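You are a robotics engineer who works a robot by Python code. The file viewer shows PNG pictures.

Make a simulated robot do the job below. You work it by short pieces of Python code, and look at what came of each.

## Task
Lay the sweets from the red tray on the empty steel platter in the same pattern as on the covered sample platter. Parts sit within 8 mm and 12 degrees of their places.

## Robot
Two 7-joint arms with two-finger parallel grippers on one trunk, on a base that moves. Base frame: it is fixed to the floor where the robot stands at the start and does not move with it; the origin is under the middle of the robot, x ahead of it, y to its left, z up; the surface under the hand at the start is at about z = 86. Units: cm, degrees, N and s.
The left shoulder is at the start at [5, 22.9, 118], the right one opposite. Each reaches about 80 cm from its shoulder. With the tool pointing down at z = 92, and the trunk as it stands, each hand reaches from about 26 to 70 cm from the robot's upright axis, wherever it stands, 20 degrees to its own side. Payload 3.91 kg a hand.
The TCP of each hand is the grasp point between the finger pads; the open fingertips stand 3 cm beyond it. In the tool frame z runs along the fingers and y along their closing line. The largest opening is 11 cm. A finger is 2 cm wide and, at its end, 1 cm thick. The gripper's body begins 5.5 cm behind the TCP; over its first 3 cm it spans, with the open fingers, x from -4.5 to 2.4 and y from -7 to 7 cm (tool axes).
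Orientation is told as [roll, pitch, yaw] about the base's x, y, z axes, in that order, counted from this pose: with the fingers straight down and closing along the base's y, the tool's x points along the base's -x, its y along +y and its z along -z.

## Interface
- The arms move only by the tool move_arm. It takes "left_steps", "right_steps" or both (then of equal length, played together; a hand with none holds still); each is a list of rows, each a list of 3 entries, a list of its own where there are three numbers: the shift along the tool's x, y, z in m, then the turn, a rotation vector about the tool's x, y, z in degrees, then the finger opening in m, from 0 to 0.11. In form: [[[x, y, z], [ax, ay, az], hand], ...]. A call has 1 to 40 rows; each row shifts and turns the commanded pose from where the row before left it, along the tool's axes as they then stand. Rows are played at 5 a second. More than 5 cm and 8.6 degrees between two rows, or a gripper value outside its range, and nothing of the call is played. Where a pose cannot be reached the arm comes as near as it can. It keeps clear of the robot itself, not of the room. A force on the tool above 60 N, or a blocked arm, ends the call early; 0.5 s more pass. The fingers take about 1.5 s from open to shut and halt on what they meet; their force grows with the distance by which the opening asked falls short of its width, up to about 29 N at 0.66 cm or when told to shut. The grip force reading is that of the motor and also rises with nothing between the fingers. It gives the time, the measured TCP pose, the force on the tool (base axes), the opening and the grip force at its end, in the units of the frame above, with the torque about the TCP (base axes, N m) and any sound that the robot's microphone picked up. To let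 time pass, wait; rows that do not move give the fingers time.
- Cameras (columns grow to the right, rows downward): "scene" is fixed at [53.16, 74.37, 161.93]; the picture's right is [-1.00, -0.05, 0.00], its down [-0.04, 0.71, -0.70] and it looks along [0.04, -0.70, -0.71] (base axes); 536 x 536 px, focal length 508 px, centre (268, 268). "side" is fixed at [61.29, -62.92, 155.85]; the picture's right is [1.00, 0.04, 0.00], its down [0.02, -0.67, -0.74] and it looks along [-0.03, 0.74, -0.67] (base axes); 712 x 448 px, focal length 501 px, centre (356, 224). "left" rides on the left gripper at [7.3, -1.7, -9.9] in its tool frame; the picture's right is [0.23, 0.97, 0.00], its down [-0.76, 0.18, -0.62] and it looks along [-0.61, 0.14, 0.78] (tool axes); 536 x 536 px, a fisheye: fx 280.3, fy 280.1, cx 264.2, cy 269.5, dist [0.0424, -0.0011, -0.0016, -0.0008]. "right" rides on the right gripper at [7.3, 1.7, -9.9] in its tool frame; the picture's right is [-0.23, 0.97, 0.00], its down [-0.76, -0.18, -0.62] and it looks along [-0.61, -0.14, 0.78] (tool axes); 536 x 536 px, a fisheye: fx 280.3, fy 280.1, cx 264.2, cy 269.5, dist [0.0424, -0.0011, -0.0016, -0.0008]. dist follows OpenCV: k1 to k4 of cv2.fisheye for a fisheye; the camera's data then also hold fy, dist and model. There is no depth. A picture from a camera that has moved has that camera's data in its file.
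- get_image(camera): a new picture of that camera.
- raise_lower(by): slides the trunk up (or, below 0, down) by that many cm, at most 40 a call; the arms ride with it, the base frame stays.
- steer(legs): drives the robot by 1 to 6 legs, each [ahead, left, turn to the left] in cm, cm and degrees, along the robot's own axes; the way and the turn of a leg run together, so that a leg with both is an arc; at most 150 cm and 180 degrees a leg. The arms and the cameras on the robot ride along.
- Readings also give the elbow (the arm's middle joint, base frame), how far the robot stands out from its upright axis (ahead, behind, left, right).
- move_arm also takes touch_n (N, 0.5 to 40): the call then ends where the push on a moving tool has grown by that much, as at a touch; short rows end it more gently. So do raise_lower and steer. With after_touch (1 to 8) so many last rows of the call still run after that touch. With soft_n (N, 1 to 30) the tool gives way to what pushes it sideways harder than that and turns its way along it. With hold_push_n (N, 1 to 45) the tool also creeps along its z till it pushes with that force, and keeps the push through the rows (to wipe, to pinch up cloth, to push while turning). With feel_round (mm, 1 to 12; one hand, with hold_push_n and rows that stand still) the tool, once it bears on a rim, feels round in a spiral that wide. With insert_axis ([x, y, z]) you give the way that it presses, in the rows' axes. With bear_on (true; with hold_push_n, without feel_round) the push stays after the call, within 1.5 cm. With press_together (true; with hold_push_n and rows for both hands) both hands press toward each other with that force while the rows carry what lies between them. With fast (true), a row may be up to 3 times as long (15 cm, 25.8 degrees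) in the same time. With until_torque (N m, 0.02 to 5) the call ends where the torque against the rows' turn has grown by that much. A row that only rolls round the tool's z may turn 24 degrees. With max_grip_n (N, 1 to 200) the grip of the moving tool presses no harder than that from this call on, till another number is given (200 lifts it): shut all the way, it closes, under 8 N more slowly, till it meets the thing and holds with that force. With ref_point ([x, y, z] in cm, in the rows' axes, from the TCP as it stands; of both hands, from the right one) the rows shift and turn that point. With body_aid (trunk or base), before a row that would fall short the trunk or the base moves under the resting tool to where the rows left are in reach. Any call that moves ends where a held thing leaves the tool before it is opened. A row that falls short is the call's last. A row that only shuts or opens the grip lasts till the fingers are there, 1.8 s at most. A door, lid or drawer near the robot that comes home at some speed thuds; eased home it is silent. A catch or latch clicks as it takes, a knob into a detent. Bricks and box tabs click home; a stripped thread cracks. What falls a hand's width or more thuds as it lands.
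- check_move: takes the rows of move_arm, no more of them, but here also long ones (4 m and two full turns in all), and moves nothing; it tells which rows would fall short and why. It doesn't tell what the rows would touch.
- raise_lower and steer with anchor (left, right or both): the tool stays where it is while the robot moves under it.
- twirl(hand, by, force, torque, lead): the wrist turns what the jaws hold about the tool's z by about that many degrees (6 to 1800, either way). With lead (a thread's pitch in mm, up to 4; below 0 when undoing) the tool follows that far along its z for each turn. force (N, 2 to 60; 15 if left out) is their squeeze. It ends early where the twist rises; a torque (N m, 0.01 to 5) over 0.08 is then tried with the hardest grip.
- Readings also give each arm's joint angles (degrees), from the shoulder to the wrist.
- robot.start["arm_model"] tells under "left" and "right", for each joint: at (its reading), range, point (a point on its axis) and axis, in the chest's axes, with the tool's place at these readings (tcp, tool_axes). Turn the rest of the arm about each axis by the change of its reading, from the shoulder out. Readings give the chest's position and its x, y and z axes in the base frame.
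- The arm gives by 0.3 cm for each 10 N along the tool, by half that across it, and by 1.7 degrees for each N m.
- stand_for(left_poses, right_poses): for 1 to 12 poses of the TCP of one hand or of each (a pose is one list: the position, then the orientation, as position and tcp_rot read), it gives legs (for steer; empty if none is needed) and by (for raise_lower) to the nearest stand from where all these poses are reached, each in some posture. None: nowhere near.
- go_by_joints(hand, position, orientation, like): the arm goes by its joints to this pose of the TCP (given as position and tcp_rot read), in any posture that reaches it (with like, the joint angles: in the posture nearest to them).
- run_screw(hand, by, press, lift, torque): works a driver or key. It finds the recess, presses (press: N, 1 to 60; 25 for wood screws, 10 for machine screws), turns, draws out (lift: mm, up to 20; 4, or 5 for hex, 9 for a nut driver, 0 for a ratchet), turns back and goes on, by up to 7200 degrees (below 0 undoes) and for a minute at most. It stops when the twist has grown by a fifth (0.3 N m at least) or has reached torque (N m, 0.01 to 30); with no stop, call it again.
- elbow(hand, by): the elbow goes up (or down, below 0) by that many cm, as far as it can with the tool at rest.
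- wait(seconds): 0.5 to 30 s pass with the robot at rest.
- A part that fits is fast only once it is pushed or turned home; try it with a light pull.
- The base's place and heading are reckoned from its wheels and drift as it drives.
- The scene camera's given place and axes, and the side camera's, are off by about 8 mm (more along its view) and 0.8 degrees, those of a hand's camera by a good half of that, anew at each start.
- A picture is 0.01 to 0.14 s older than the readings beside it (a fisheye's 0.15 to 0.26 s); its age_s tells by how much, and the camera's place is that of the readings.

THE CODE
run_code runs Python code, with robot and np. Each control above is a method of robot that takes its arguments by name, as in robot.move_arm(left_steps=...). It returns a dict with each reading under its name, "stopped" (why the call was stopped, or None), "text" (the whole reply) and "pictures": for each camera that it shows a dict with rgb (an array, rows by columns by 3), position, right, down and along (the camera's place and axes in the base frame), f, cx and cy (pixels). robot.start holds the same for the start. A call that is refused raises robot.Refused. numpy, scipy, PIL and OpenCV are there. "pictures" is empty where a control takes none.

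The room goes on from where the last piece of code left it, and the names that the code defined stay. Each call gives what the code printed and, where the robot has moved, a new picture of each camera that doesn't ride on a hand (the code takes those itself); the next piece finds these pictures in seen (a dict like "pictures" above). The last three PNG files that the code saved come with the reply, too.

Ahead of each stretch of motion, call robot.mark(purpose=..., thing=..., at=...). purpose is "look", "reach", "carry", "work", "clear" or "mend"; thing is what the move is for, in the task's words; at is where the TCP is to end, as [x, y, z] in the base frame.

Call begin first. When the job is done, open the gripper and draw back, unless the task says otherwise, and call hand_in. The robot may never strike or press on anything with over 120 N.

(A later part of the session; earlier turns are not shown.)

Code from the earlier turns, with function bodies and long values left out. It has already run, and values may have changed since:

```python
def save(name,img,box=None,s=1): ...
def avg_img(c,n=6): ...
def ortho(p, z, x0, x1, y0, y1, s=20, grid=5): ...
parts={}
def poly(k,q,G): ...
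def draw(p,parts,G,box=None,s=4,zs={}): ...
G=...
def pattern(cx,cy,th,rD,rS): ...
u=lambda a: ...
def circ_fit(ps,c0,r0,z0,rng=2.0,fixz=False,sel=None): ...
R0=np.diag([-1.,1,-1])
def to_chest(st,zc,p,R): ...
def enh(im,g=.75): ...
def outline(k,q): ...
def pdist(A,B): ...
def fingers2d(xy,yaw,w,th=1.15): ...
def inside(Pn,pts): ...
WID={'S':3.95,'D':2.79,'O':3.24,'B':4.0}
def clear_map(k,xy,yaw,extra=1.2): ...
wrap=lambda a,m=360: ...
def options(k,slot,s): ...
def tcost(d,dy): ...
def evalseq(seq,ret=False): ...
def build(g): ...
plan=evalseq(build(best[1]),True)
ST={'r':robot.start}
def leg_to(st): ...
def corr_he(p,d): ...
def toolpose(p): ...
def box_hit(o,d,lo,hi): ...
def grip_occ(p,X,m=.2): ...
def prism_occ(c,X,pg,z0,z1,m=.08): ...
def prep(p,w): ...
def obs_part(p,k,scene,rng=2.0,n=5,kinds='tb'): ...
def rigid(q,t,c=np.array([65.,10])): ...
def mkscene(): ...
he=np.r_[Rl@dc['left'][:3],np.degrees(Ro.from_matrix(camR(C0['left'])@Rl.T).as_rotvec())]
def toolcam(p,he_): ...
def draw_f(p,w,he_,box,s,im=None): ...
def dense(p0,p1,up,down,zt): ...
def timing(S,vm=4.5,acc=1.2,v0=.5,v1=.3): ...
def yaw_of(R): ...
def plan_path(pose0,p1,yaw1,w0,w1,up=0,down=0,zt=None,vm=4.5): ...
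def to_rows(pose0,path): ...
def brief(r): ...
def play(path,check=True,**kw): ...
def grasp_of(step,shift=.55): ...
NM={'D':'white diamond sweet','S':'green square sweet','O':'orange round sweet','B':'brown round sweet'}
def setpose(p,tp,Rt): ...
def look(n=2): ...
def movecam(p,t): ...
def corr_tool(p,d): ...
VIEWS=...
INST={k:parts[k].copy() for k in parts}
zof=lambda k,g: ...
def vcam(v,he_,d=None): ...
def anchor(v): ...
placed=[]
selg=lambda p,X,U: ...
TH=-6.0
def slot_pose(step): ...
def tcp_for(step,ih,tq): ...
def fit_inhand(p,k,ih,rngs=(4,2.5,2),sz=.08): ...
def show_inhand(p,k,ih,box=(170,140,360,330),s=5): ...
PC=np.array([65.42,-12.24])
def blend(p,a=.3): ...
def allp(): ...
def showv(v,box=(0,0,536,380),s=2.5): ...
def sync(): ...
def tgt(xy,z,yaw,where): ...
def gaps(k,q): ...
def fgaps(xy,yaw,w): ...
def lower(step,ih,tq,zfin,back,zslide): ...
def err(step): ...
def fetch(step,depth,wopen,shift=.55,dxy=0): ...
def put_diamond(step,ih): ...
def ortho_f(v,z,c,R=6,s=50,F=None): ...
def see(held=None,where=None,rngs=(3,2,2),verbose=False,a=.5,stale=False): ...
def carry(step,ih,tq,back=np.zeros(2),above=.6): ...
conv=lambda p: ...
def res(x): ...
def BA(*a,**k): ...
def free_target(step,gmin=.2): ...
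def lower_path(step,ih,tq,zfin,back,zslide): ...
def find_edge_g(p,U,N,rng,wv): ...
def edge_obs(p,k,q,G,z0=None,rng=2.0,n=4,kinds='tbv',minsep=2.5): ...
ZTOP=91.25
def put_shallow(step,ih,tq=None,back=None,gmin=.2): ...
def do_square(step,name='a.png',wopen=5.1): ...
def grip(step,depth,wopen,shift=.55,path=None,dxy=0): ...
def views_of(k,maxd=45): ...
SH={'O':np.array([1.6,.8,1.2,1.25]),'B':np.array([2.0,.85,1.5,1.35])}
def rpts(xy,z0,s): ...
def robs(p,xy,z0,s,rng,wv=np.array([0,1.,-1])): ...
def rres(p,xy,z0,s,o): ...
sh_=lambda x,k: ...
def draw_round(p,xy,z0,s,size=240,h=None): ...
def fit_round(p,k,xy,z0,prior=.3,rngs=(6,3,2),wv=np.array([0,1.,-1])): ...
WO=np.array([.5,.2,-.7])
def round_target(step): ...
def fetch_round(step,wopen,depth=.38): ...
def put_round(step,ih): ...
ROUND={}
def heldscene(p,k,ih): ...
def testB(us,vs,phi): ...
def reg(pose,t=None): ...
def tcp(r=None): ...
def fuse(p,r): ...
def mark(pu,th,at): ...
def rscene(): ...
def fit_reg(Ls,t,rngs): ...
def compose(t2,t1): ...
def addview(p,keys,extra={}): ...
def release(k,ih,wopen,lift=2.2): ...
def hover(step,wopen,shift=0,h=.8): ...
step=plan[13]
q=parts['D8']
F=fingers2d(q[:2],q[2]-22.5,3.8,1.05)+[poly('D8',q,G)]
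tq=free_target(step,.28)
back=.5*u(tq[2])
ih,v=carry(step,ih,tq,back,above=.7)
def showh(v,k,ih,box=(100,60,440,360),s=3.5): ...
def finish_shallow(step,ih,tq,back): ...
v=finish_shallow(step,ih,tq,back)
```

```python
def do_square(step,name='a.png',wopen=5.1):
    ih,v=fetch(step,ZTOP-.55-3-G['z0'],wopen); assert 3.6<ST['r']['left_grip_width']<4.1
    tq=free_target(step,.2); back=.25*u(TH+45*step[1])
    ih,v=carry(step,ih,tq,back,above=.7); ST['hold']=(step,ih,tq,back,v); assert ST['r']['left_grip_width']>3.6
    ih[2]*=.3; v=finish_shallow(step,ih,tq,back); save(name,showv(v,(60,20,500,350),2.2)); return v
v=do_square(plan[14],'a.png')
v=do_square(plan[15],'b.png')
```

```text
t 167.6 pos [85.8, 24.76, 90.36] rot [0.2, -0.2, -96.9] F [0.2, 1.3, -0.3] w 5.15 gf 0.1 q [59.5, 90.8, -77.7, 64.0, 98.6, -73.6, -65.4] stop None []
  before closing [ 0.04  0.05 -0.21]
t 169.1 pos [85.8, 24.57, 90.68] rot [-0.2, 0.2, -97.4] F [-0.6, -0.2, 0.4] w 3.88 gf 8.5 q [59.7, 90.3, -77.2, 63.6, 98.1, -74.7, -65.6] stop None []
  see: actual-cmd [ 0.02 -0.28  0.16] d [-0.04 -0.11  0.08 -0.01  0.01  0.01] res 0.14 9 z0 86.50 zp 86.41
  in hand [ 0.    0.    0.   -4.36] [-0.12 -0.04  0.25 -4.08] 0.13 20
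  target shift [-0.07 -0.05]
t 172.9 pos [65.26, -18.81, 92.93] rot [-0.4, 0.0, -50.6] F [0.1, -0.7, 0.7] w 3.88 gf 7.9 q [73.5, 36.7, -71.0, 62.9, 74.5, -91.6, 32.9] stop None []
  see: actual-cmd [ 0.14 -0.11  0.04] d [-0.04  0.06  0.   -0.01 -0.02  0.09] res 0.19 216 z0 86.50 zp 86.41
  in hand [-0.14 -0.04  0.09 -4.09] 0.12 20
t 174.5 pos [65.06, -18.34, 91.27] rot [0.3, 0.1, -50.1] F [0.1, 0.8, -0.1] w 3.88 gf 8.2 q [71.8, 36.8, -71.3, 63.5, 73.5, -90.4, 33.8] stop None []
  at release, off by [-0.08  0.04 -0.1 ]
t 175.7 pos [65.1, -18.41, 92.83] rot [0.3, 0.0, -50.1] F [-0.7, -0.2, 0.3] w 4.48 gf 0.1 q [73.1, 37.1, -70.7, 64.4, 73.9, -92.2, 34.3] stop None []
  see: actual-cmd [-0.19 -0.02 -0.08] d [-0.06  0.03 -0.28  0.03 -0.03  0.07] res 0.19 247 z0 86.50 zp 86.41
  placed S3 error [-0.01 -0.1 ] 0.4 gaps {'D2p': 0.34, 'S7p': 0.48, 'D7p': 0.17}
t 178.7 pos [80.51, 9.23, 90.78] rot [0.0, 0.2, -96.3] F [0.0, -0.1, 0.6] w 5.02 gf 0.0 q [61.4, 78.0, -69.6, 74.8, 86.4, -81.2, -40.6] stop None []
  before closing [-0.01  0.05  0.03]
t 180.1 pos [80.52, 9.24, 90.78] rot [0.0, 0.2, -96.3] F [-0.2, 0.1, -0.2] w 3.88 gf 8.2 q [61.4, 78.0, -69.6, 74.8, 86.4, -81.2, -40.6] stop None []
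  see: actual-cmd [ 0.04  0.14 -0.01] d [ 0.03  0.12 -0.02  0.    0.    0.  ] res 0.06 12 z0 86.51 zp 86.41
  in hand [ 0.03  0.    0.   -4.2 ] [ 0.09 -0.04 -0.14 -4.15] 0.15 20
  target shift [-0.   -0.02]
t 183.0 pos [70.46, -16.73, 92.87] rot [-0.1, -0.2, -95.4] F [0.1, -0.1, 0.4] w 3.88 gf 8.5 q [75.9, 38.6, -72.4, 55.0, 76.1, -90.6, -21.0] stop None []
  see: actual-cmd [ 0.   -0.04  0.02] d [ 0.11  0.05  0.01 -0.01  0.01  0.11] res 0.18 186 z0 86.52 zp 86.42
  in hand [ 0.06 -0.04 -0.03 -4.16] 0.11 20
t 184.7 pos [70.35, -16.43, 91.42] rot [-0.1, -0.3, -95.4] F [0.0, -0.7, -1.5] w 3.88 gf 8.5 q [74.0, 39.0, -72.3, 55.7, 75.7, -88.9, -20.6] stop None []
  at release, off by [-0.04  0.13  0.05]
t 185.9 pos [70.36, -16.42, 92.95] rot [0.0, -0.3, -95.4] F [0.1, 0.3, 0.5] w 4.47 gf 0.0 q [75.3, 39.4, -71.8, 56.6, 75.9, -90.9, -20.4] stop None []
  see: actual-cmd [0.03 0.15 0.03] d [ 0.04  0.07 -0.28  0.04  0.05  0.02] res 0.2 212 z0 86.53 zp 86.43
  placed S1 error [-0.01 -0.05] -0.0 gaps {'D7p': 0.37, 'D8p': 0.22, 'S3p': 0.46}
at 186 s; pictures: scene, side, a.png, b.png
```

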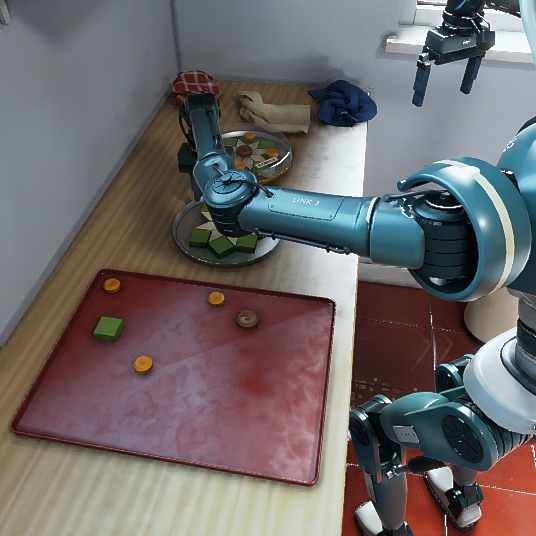

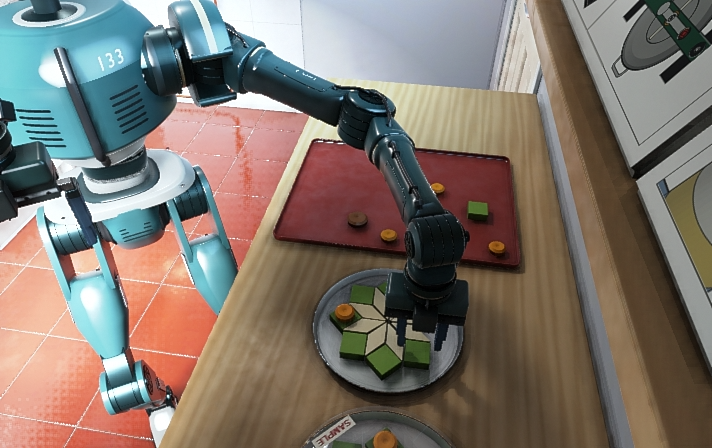

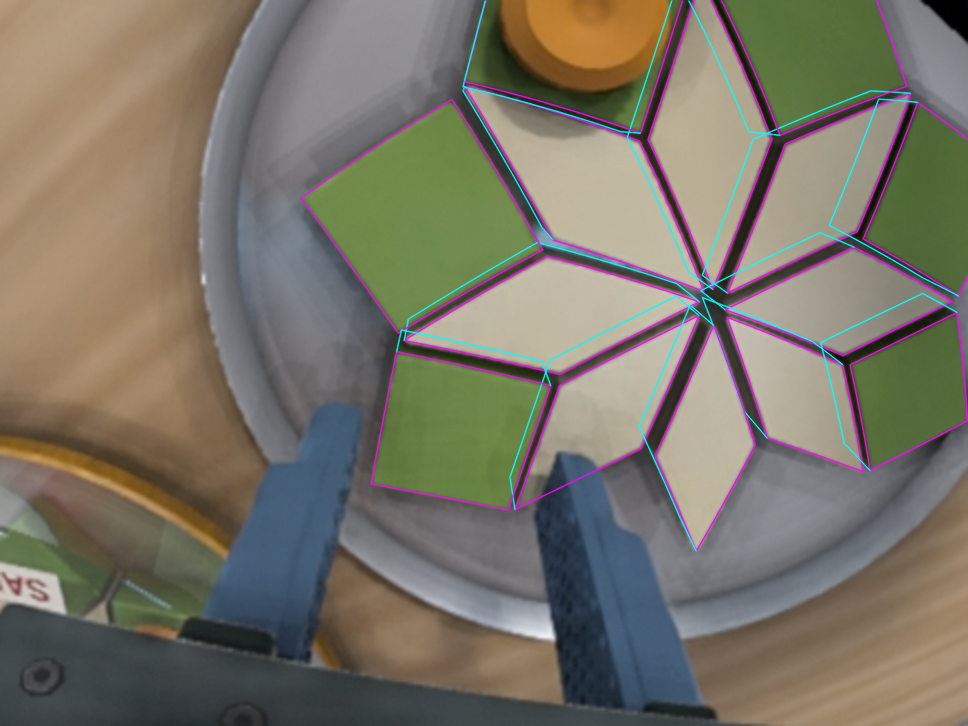

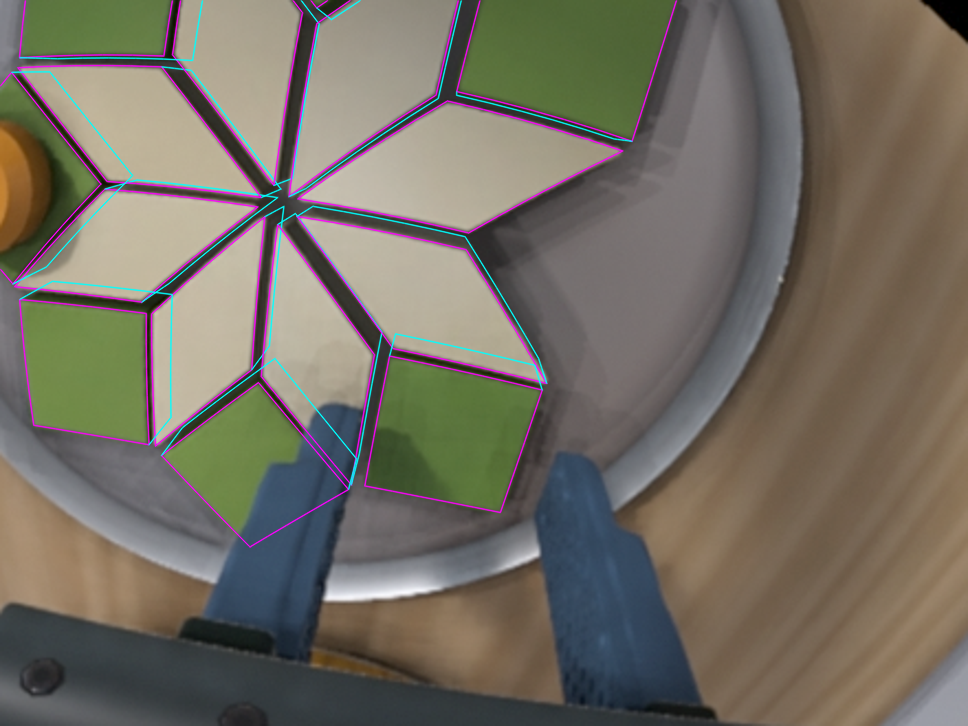

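```python
v=do_square(plan[16],'a.png')
step=('O1',0,0,-8.,-45.)
v=hover(step,3.95,h=.6); p=vcam(v,he); x,n=fit_round(p,'O1',parts['O1'][:2],G['z0']); print(x,parts['O1'],n)
save('b.png',showv(v,(60,20,500,350),2.2))
F=fingers2d(x,-8,3.95,1.05)+[outline('O1',np.r_[x,0])]; save('c.png',np.hstack([ortho_f(v,87.5,x,F=F),ortho_f(v,86.7,x,F=F)]))
```

```text
t 189.2 pos [84.05, 18.91, 90.81] rot [0.1, -0.1, -96.3] F [-0.3, 0.2, -0.2] w 5.09 gf 0.1 q [56.8, 87.3, -70.6, 70.0, 93.3, -76.6, -54.6] stop None []
  before closing [-0.02  0.03  0.14]
t 190.8 pos [84.12, 18.82, 90.69] rot [0.0, 0.3, -96.2] F [-0.3, 0.1, 0.0] w 3.89 gf 8.1 q [56.8, 86.9, -70.5, 69.5, 93.0, -76.8, -54.6] stop None []
  see: nothing to fit [ 0.09 -0.04  0.06]
  in hand [ 0.    0.    0.   -4.23] [ 0.06 -0.03  0.09 -4.  ] 0.15 20
  target shift [0. 0.]
t 193.9 pos [72.93, -11.67, 92.75] rot [0.0, -0.3, -50.5] F [-0.1, 0.6, -0.2] w 3.87 gf 8.8 q [71.3, 47.5, -68.4, 63.0, 75.3, -90.8, 22.2] stop None []
  see: actual-cmd [-0.2   0.03 -0.07] d [ 0.07  0.05  0.    0.04  0.05 -0.02] res 0.18 215 z0 86.53 zp 86.44
  in hand [ 0.05 -0.03  0.05 -4.01] 0.17 20
t 195.3 pos [72.83, -11.67, 91.39] rot [0.2, 0.1, -50.6] F [1.0, -0.3, 0.0] w 3.87 gf 8.6 q [70.1, 46.8, -68.6, 62.1, 74.8, -89.7, 21.9] stop None []
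  at release, off by [-0.07 -0.    0.02]
t 196.6 pos [72.86, -11.53, 92.83] rot [0.1, 0.3, -50.2] F [-0.3, 0.3, -0.4] w 4.44 gf 0.1 q [71.4, 47.2, -67.9, 62.3, 75.2, -91.6, 21.9] stop None []
  see: actual-cmd [ 0.04  0.09 -0.09] d [ 0.    0.03 -0.07  0.04  0.06 -0.08] res 0.16 238 z0 86.53 zp 86.44
  placed S2 error [ 0.06 -0.01] 0.1 gaps {'D1p': 0.25, 'S5p': 0.42, 'D8p': 0.29, 'S1p': 0.49}
t 199.1 pos [86.39, 8.08, 91.7] rot [0.2, 0.0, -7.3] F [-0.4, -0.1, 0.5] w 3.92 gf 0.1 q [66.8, 67.4, -67.3, 52.4, 82.3, -85.6, 35.9] stop None []
  see: nothing to fit [-0.16 -0.07 -0.11]
[86.43199522  6.60857256] [86.47727026  6.71289181  0.42570816] 23
at 199 s; pictures: scene, side, a.png, b.png, c.png
```

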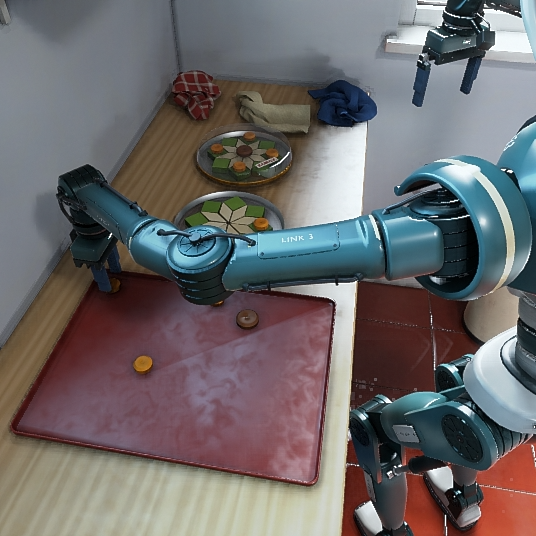

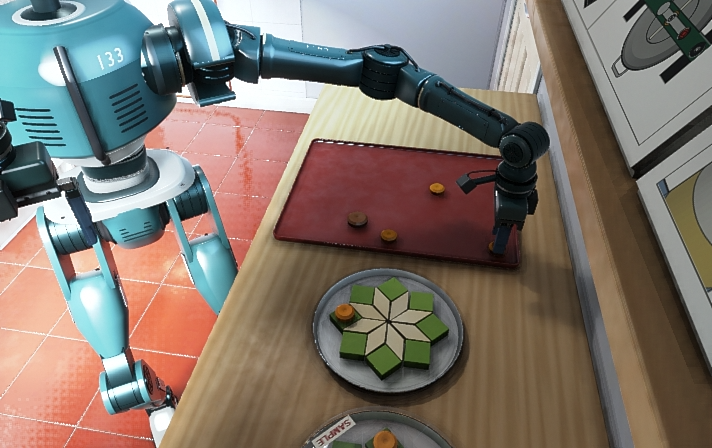

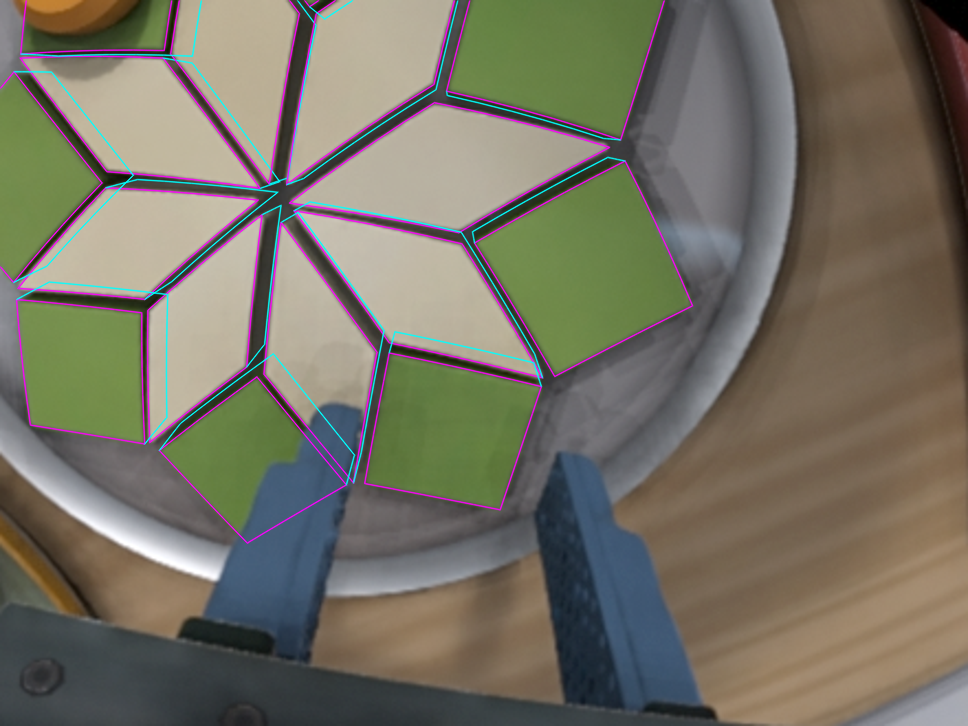

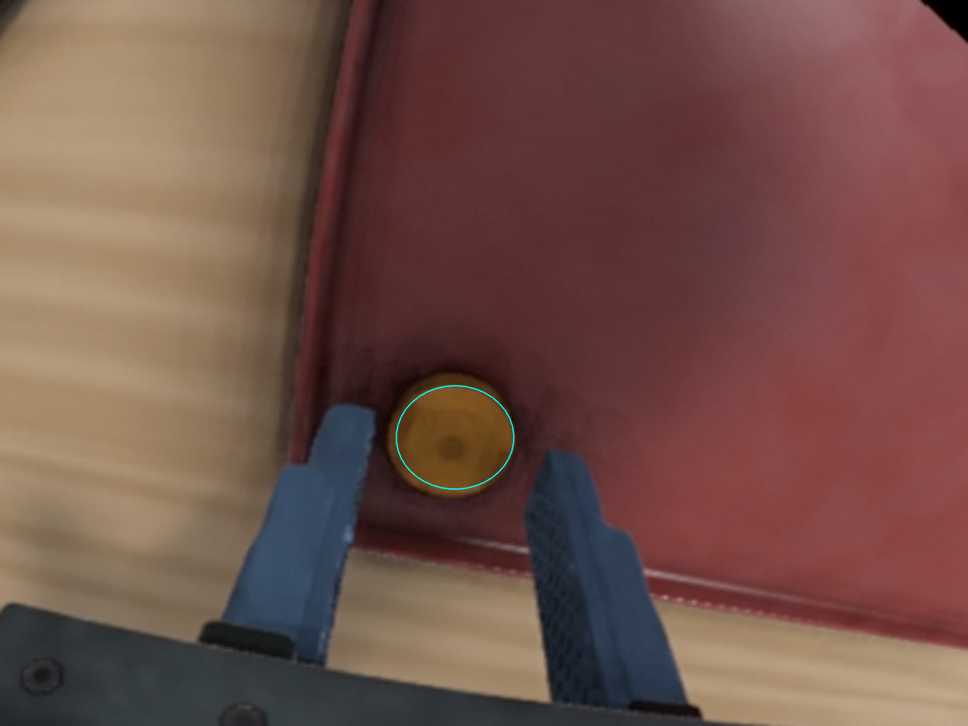

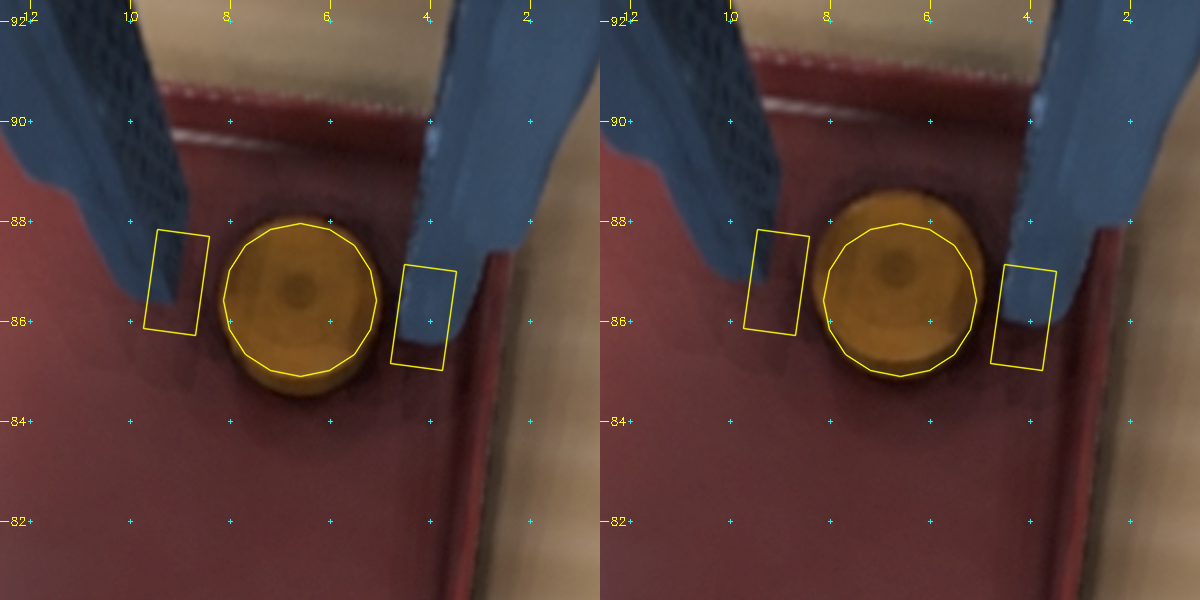

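```python
parts['O1'][:2]=[86.43,6.66]
def inhand_round(step,ih,v):
    k=step[0]; assert abs(ST['r']['left_grip_width']-WID[k[0]])<.35
    q=corr_he(setpose(v['p'],np.zeros(3),R0),he); x,n=fit_round(q,k,ih[:2],ih[3],np.array([.3,.05])); print('  in hand',ih.round(2),x.round(2),n); ih[:2]=x
    return ih,draw_round(q,x,ih[3],SH[k[0]],400)
ih,v=grip(step,.4,3.95); ih,im1=inhand_round(step,ih,v)
v,im2=put_round(step,ih)
for k in ('O2','O4','B'):
    vs=[a[2] for a in views_of(k,30)[:4]]; xs=[fit_round(p,k,parts[k][:2],G['z0'],.3,(4,2))[0] for p in vs]; print(k,parts[k][:2].round(2),np.round(xs,2).tolist())
save('a.png',np.hstack([im1,im2])); save('b.png',showv(v,(60,20,500,350),2.2))
```

```text
t 200.1 pos [86.51, 8.1, 89.89] rot [0.2, 0.0, -7.3] F [0.5, 0.7, 0.2] w 3.92 gf 0.1 q [64.9, 66.3, -67.3, 50.5, 82.6, -83.5, 35.0] stop None []
  before closing [ 0.01 -0.03 -0.05]
t 201.2 pos [86.52, 8.08, 89.91] rot [0.2, 0.0, -7.3] F [-0.7, 1.0, -0.4] w 3.07 gf 8.4 q [64.9, 66.3, -67.3, 50.5, 82.6, -83.4, 35.0] stop None []
  see: nothing to fit [ 0.01 -0.02  0.01]
  in hand [-0.01  0.    0.   -3.37] [ 0.   -0.04] 16
t 204.1 pos [72.96, -11.74, 92.55] rot [0.0, 0.0, -44.2] F [-0.6, 0.4, -0.1] w 3.07 gf 8.1 q [71.9, 47.4, -69.0, 62.5, 75.9, -90.9, 28.3] stop None []
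  see: actual-cmd [0.16 0.1  0.02] d [ 0.1   0.07 -0.01  0.02  0.05 -0.02] res 0.19 225 z0 86.53 zp 86.44
  in hand [-0.03 -0.01] 16
t 205.4 pos [72.76, -11.84, 91.67] rot [0.1, 0.0, -44.2] F [0.4, -0.2, 0.0] w 3.07 gf 7.8 q [71.0, 47.1, -69.0, 62.4, 75.6, -90.0, 28.5] stop None []
t 206.8 pos [72.72, -11.88, 93.57] rot [0.0, 0.0, -44.2] F [-0.4, -0.2, 0.7] w 3.89 gf 0.1 q [72.7, 47.5, -68.4, 63.2, 75.8, -92.3, 28.8] stop None []
  placed O1 error [ 0.03 -0.06] 23
O2 [65.65  9.19] [[65.62, 9.19], [65.65, 9.22], [65.63, 9.19], [65.71, 9.09]]
O4 [76.34 24.58] [[76.08, 24.29], [76.34, 24.53], [76.35, 24.59]]
B [59.29 13.77] [[59.21, 13.77], [59.28, 13.76]]
at 207 s; pictures: scene, side, a.png, b.png
```

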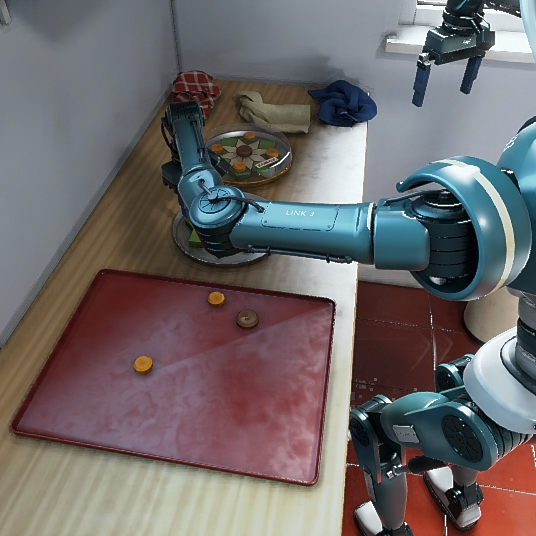

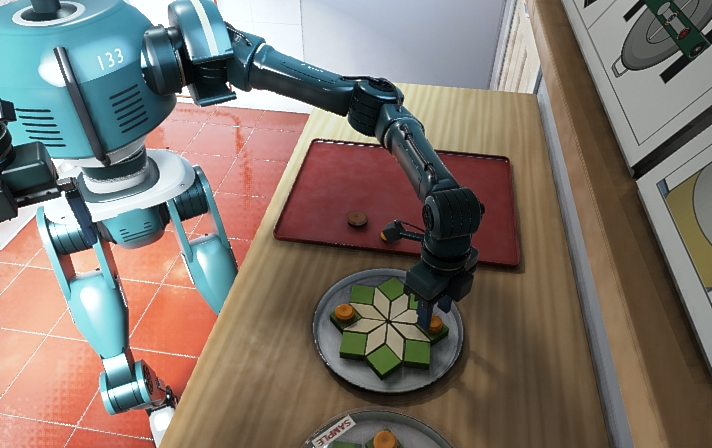

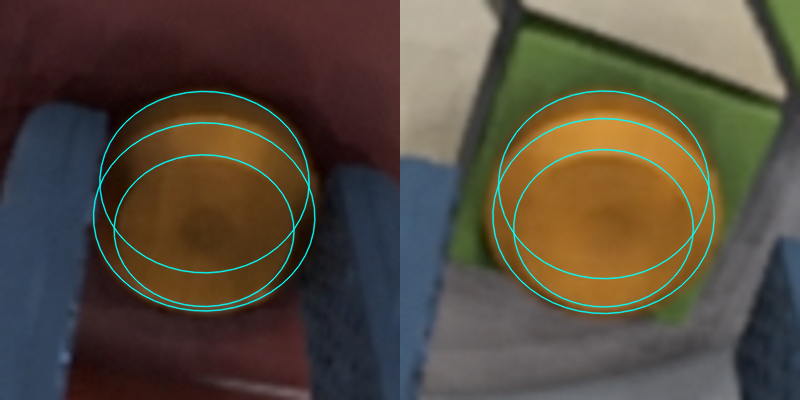

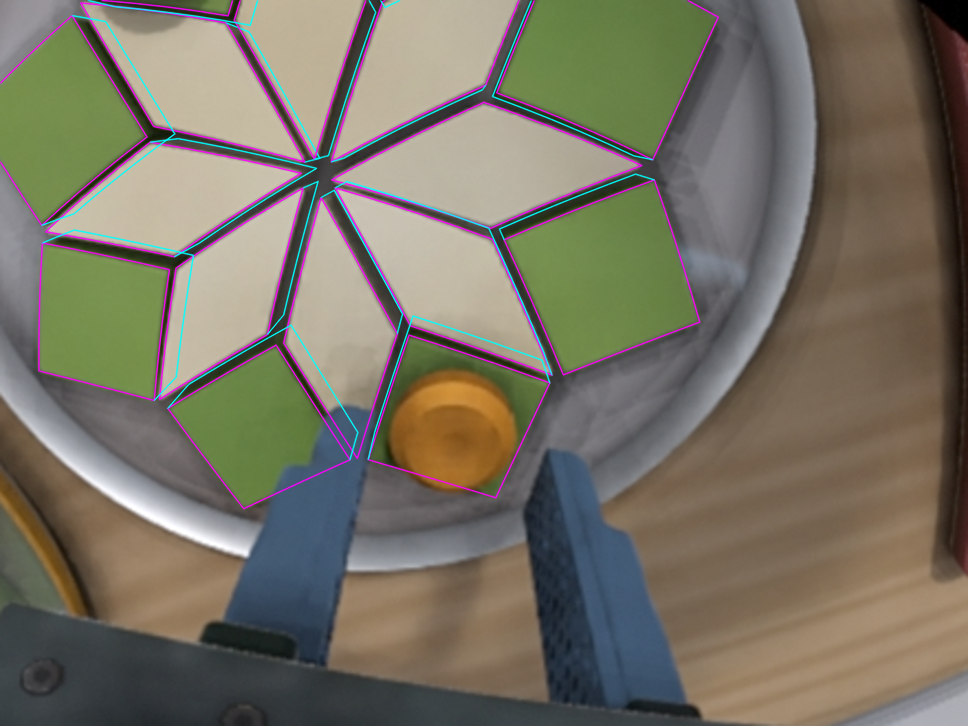

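```python
ims=[]
for step,w in ((('O4',2,0,-45.,-45.),4.5),(('O2',6,0,-62.,-62.),4.2)):
    ih,v,im1=fetch_round(step,w,.4); v,im2=put_round(step,ih); ims+=[im1,im2]
save('a.png',np.vstack([np.hstack(ims[:2]),np.hstack(ims[2:])])); save('b.png',showv(v,(60,20,500,350),2.2))
```

```text
t 209.8 pos [75.98, 25.9, 90.03] rot [0.0, 0.0, -44.2] F [-0.5, -1.4, 0.4] w 4.47 gf 0.0 q [58.0, 106.4, -84.3, 94.6, 97.4, -64.3, 2.6] stop None []
  before closing [-0.12 -0.02  0.17]
t 211.4 pos [76.13, 25.87, 89.88] rot [0.0, 0.0, -44.2] F [-1.2, 0.4, 0.2] w 3.11 gf 8.9 q [57.9, 106.2, -84.4, 94.1, 97.6, -64.1, 2.2] stop None []
  see: nothing to fit [-0.01  0.02  0.04]
  in hand [ 0.    0.    0.   -3.44] [ 0.02 -0.02] 17
t 214.5 pos [66.48, -3.92, 92.4] rot [-0.1, 0.1, -44.1] F [-0.5, -0.2, -0.3] w 3.11 gf 8.3 q [62.6, 64.7, -66.3, 94.5, 78.6, -89.4, 43.1] stop None []
  see: actual-cmd [ 0.07  0.08 -0.12] d [-0.    0.    0.07 -0.01 -0.02  0.05] res 0.17 181 z0 86.53 zp 86.45
  in hand [ 0.01 -0.01] 16
t 216.2 pos [66.47, -4.07, 91.71] rot [-0.1, -0.1, -44.1] F [0.7, 0.3, -0.2] w 3.11 gf 8.5 q [62.0, 64.3, -66.5, 94.1, 78.2, -88.7, 43.0] stop stopped in row 5 (left hand): the force on the tool changed by as much as was asked; the commanded pose now lies on the row's line, as far along as the tool got []
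t 217.7 pos [66.37, -4.0, 93.9] rot [-0.1, 0.0, -43.9] F [0.4, 0.0, 0.0] w 3.92 gf 0.1 q [63.8, 64.6, -65.3, 94.9, 79.2, -91.5, 43.3] stop None []
  placed O4 error [ 0.17 -0.01] 24
t 219.6 pos [65.84, 10.33, 89.97] rot [-0.1, -0.3, -61.4] F [0.0, -0.4, 0.5] w 4.2 gf 0.1 q [50.8, 91.2, -69.0, 112.8, 83.5, -72.8, 21.0] stop None []
  before closing [ 0.14 -0.01  0.06]
t 220.9 pos [65.73, 10.4, 89.86] rot [-0.2, 0.3, -61.5] F [0.0, -1.5, -0.3] w 3.11 gf 8.8 q [50.7, 91.1, -69.0, 112.7, 83.8, -73.1, 20.9] stop None []
  see: nothing to fit [ 0.09  0.06 -0.03]
  in hand [ 0.    0.    0.   -3.37] [ 0.07 -0.04] 16
t 223.8 pos [64.96, -18.25, 92.59] rot [0.1, 0.0, -60.9] F [0.0, 0.1, -0.2] w 3.11 gf 8.1 q [70.6, 37.1, -66.8, 65.0, 71.3, -93.3, 23.1] stop None []
  see: actual-cmd [-0.16 -0.06  0.08] d [-0.04  0.09 -0.02 -0.    0.06  0.02] res 0.23 252 z0 86.53 zp 86.45
  in hand [ 0.06 -0.03] 16
t 225.3 pos [65.09, -18.06, 91.62] rot [0.1, 0.0, -61.3] F [0.4, -0.1, 0.6] w 3.11 gf 7.9 q [69.8, 36.9, -66.9, 64.4, 71.0, -92.3, 22.1] stop stopped in row 5 (left hand): the force on the tool changed by as much as was asked; the commanded pose now lies on the row's line, as far along as the tool got []
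t 226.7 pos [65.03, -18.08, 93.74] rot [0.0, 0.0, -61.4] F [0.4, -0.2, 0.2] w 3.91 gf 0.0 q [71.4, 37.3, -66.1, 65.5, 71.5, -94.7, 22.7] stop None []
  placed O2 error [ 0.06 -0.11] 24
at 227 s; pictures: scene, side, a.png, b.png
```

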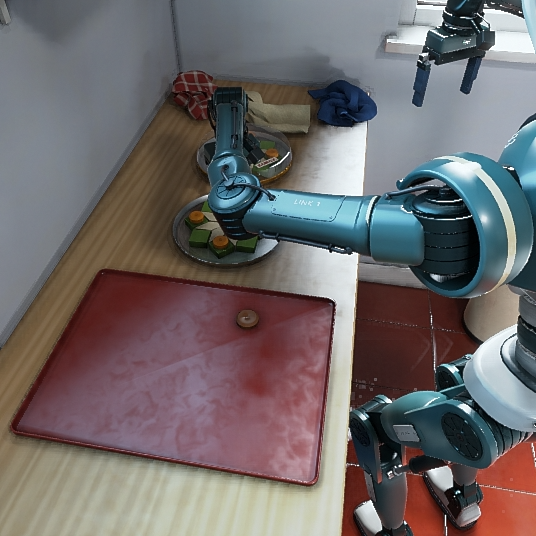

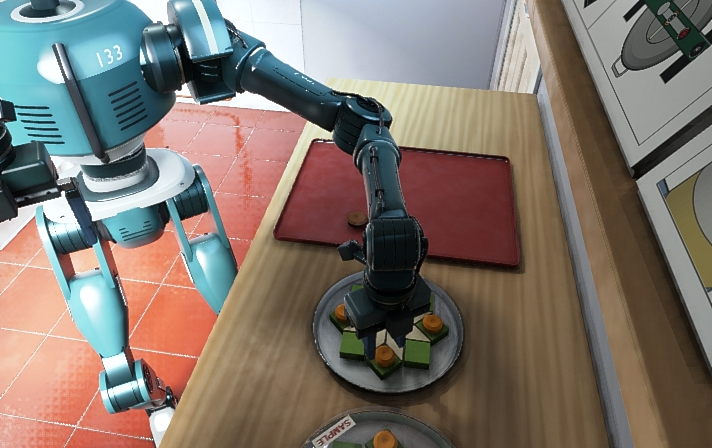

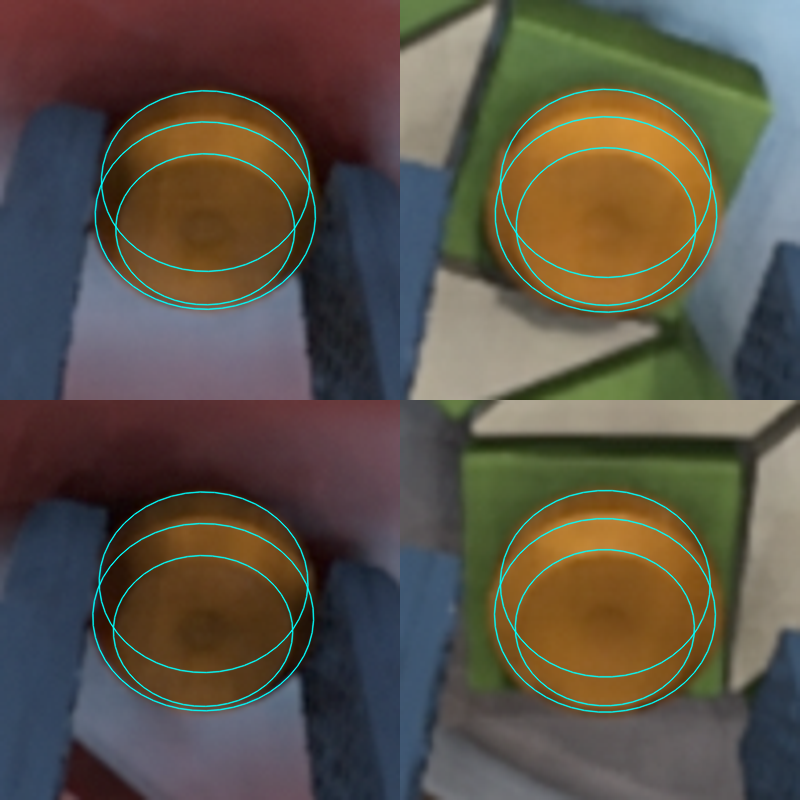

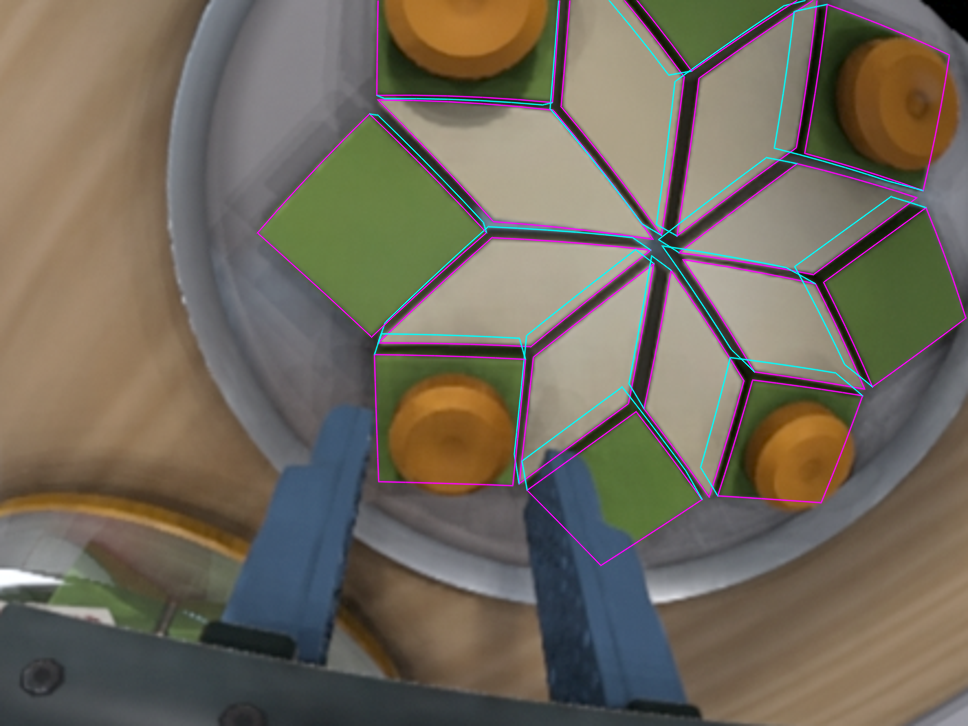

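```python
step=('B',0,0,-58.,-55.)
ih,v,im1=fetch_round(step,5.3,.4); v,im2=put_round(step,ih)
save('a.png',np.hstack([im1,im2])); save('b.png',showv(v,(30,0,510,360),2.2))
```

```text
t 229.6 pos [59.21, 14.66, 89.92] rot [-0.1, 0.3, -57.2] F [0.3, -0.7, -0.2] w 5.3 gf 0.1 q [44.9, 101.3, -70.9, 129.2, 80.1, -65.6, 34.0] stop None []
  before closing [-0.04 -0.21  0.1 ]
t 231.2 pos [59.34, 14.93, 89.89] rot [0.3, 0.1, -57.2] F [0.0, -0.7, -0.2] w 4.08 gf 8.4 q [44.7, 101.8, -71.2, 129.3, 79.6, -65.1, 33.9] stop None []
  see: nothing to fit [0.1  0.07 0.08]
  in hand [ 0.    0.    0.   -3.48] [-0.   -0.03] 17
t 234.1 pos [65.65, -10.8, 92.91] rot [-0.1, -0.2, -54.1] F [0.0, 0.1, -0.1] w 4.08 gf 9.4 q [63.2, 50.8, -61.5, 82.6, 72.6, -94.4, 32.4] stop None []
  see: actual-cmd [-0.    0.29  0.16] d [ 0.07  0.04 -0.12  0.02  0.05 -0.03] res 0.17 178 z0 86.54 zp 86.46
  in hand [-0.   -0.02] 18
t 235.7 pos [65.65, -11.07, 91.77] rot [-0.1, -0.2, -54.1] F [-0.6, 0.3, 0.0] w 4.08 gf 8.4 q [62.4, 50.2, -61.8, 81.7, 72.0, -93.4, 32.1] stop stopped in row 5 (left hand): the force on the tool changed by as much as was asked; the commanded pose now lies on the row's line, as far along as the tool got []
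t 236.9 pos [65.72, -11.18, 93.53] rot [-0.1, -0.2, -54.1] F [0.0, -0.3, 0.2] w 4.76 gf 0.0 q [64.1, 50.3, -61.0, 82.4, 72.7, -95.8, 32.4] stop None []
  placed B error [0.04 0.02] 23
at 237 s; pictures: scene, side, a.png, b.png
```

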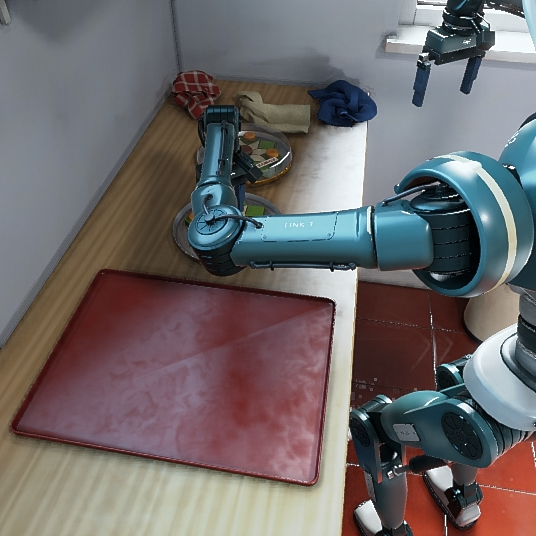

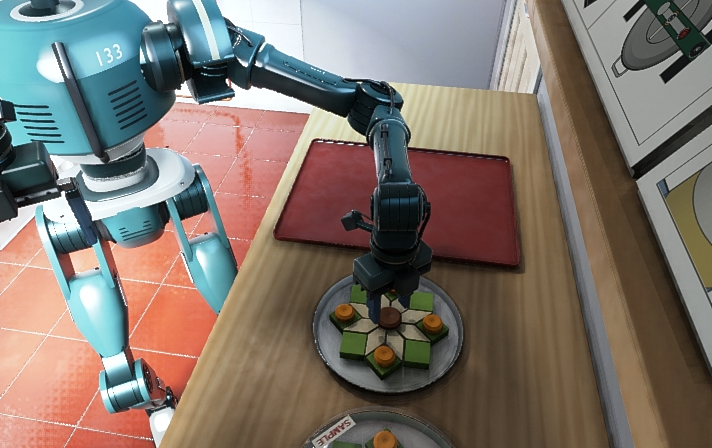

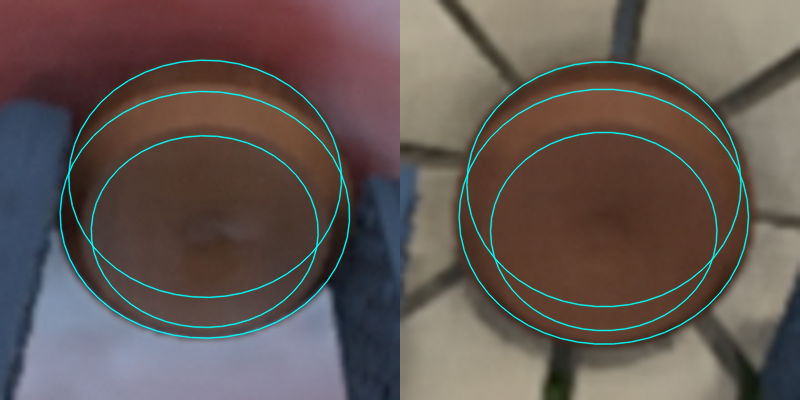

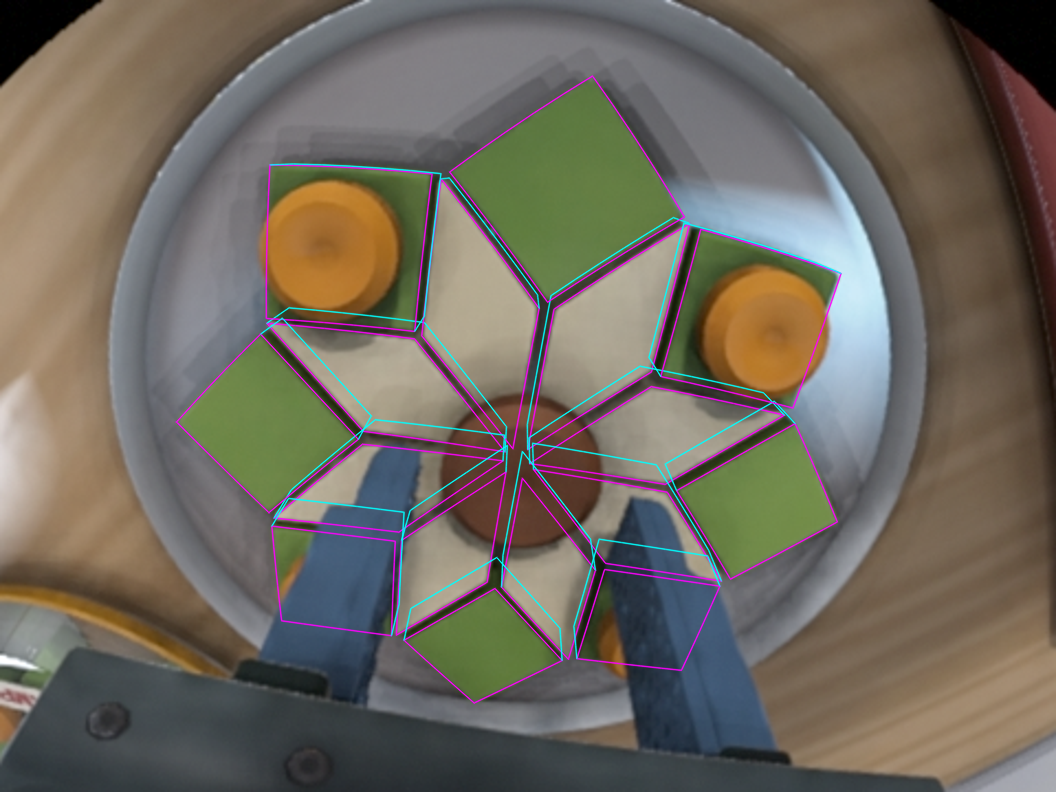

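```python
dst=[54,-3,110]; mark('clear','steel platter with the sweets',dst)
path=plan_path(ST['cmd'],dst,-56,ST['w'],11,up=2.0); play(path+path[-1:]*2)
LF=look(4); FS={c:avg_img(c,4) for c in ('scene','side')}
cs=dict(vcam(VIEWS[0],he),rgb=FS['scene']['rgb']); cs.pop('_sm',None); cd=dict(vcam(VIEWS[1],he),rgb=FS['side']['rgb']); cd.pop('_sm',None)
v=addview(LF,placed,{o+'r':(np.r_[c,0],G['zp']+G['hS']) for o,c in ROUND.items()}); BA((3,2),reobs=[v],verbose=False); print(v['d'].round(2),v['med'])
pf=circ_fit([vcam(w,he) for w in VIEWS[-3:]+[VIEWS[-6]]]+[cd],PC,12.3,87.6,2.5,sel=selg); print('platter',pf,PC)
T=pattern(*pf[0][:2],-5.6,3.83,7.08)
for s_ in plan:
    k,slot=s_[:2]
    if k[0] in 'SD':
        q=INST[k+'p']; t_=T[k[0]+'p%d'%slot]; print(k,'%.1f mm %.1f deg'%(10*np.linalg.norm(q[:2]-t_[:2]),wrap(q[2]-t_[2],180 if k[0]=='D' else 90)),end='; ')
    else:
        t_=T['Sp%d'%slot][:2] if k[0]=='O' else pf[0][:2]
        x,n=fit_round(cd,k,ROUND[k],G['zp']+G['hS'],.5,(2,2),WO if k[0]=='O' else np.array([1,-1.,0]))
        print(k,'%.1f mm (side cam %.1f)'%(10*np.linalg.norm(ROUND[k]-t_),10*np.linalg.norm(x-t_)),end='; ')
save('a.png',enh(LF['rgb']),(0,60,536,380),2.4)
save('b.png',np.vstack([enh(ortho(vcam(v,he),88.2,50,80,-55,3,22)),enh(ortho(cd,88.2,50,80,-55,3,22))]))
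```

```text
t 239.2 pos [54.17, -2.05, 110.19] rot [0.1, 0.0, -55.3] F [-0.4, -1.0, 0.4] w 11.01 gf 0.0 q [87.6, 64.1, -66.4, 116.7, 99.0, -109.6, 58.4] stop None []
[ 0.09  0.01  0.03 -0.02 -0.05  0.02] 0.18336385486580506
platter (array([ 65.29804917, -12.2790348 ,  12.3173273 ,  87.6750097 ]), np.float64(0.20785040459194343), 448) [ 65.42 -12.24]
D4 1.8 mm -1.3 deg; D5 1.1 mm -0.8 deg; D2 1.0 mm 0.4 deg; D3 2.2 mm -0.2 deg; D6 1.9 mm 0.3 deg; D1 3.1 mm -0.8 deg; S5 3.8 mm -0.3 deg; S4 2.6 mm -0.5 deg; S6 1.3 mm -0.3 deg; S8 1.4 mm -0.7 deg; S7 0.2 mm -0.4 deg; O3 2.0 mm (side cam 3.2); D7 2.1 mm -0.5 deg; D8 3.3 mm -0.6 deg; S3 1.7 mm -0.1 deg; S1 1.8 mm -0.7 deg; S2 2.6 mm -0.4 deg; O1 2.4 mm (side cam 2.6); O4 3.6 mm (side cam 4.3); O2 1.8 mm (side cam 2.3); B 1.7 mm (side cam 2.5);
at 239 s; pictures: scene, side, a.png, b.png
```

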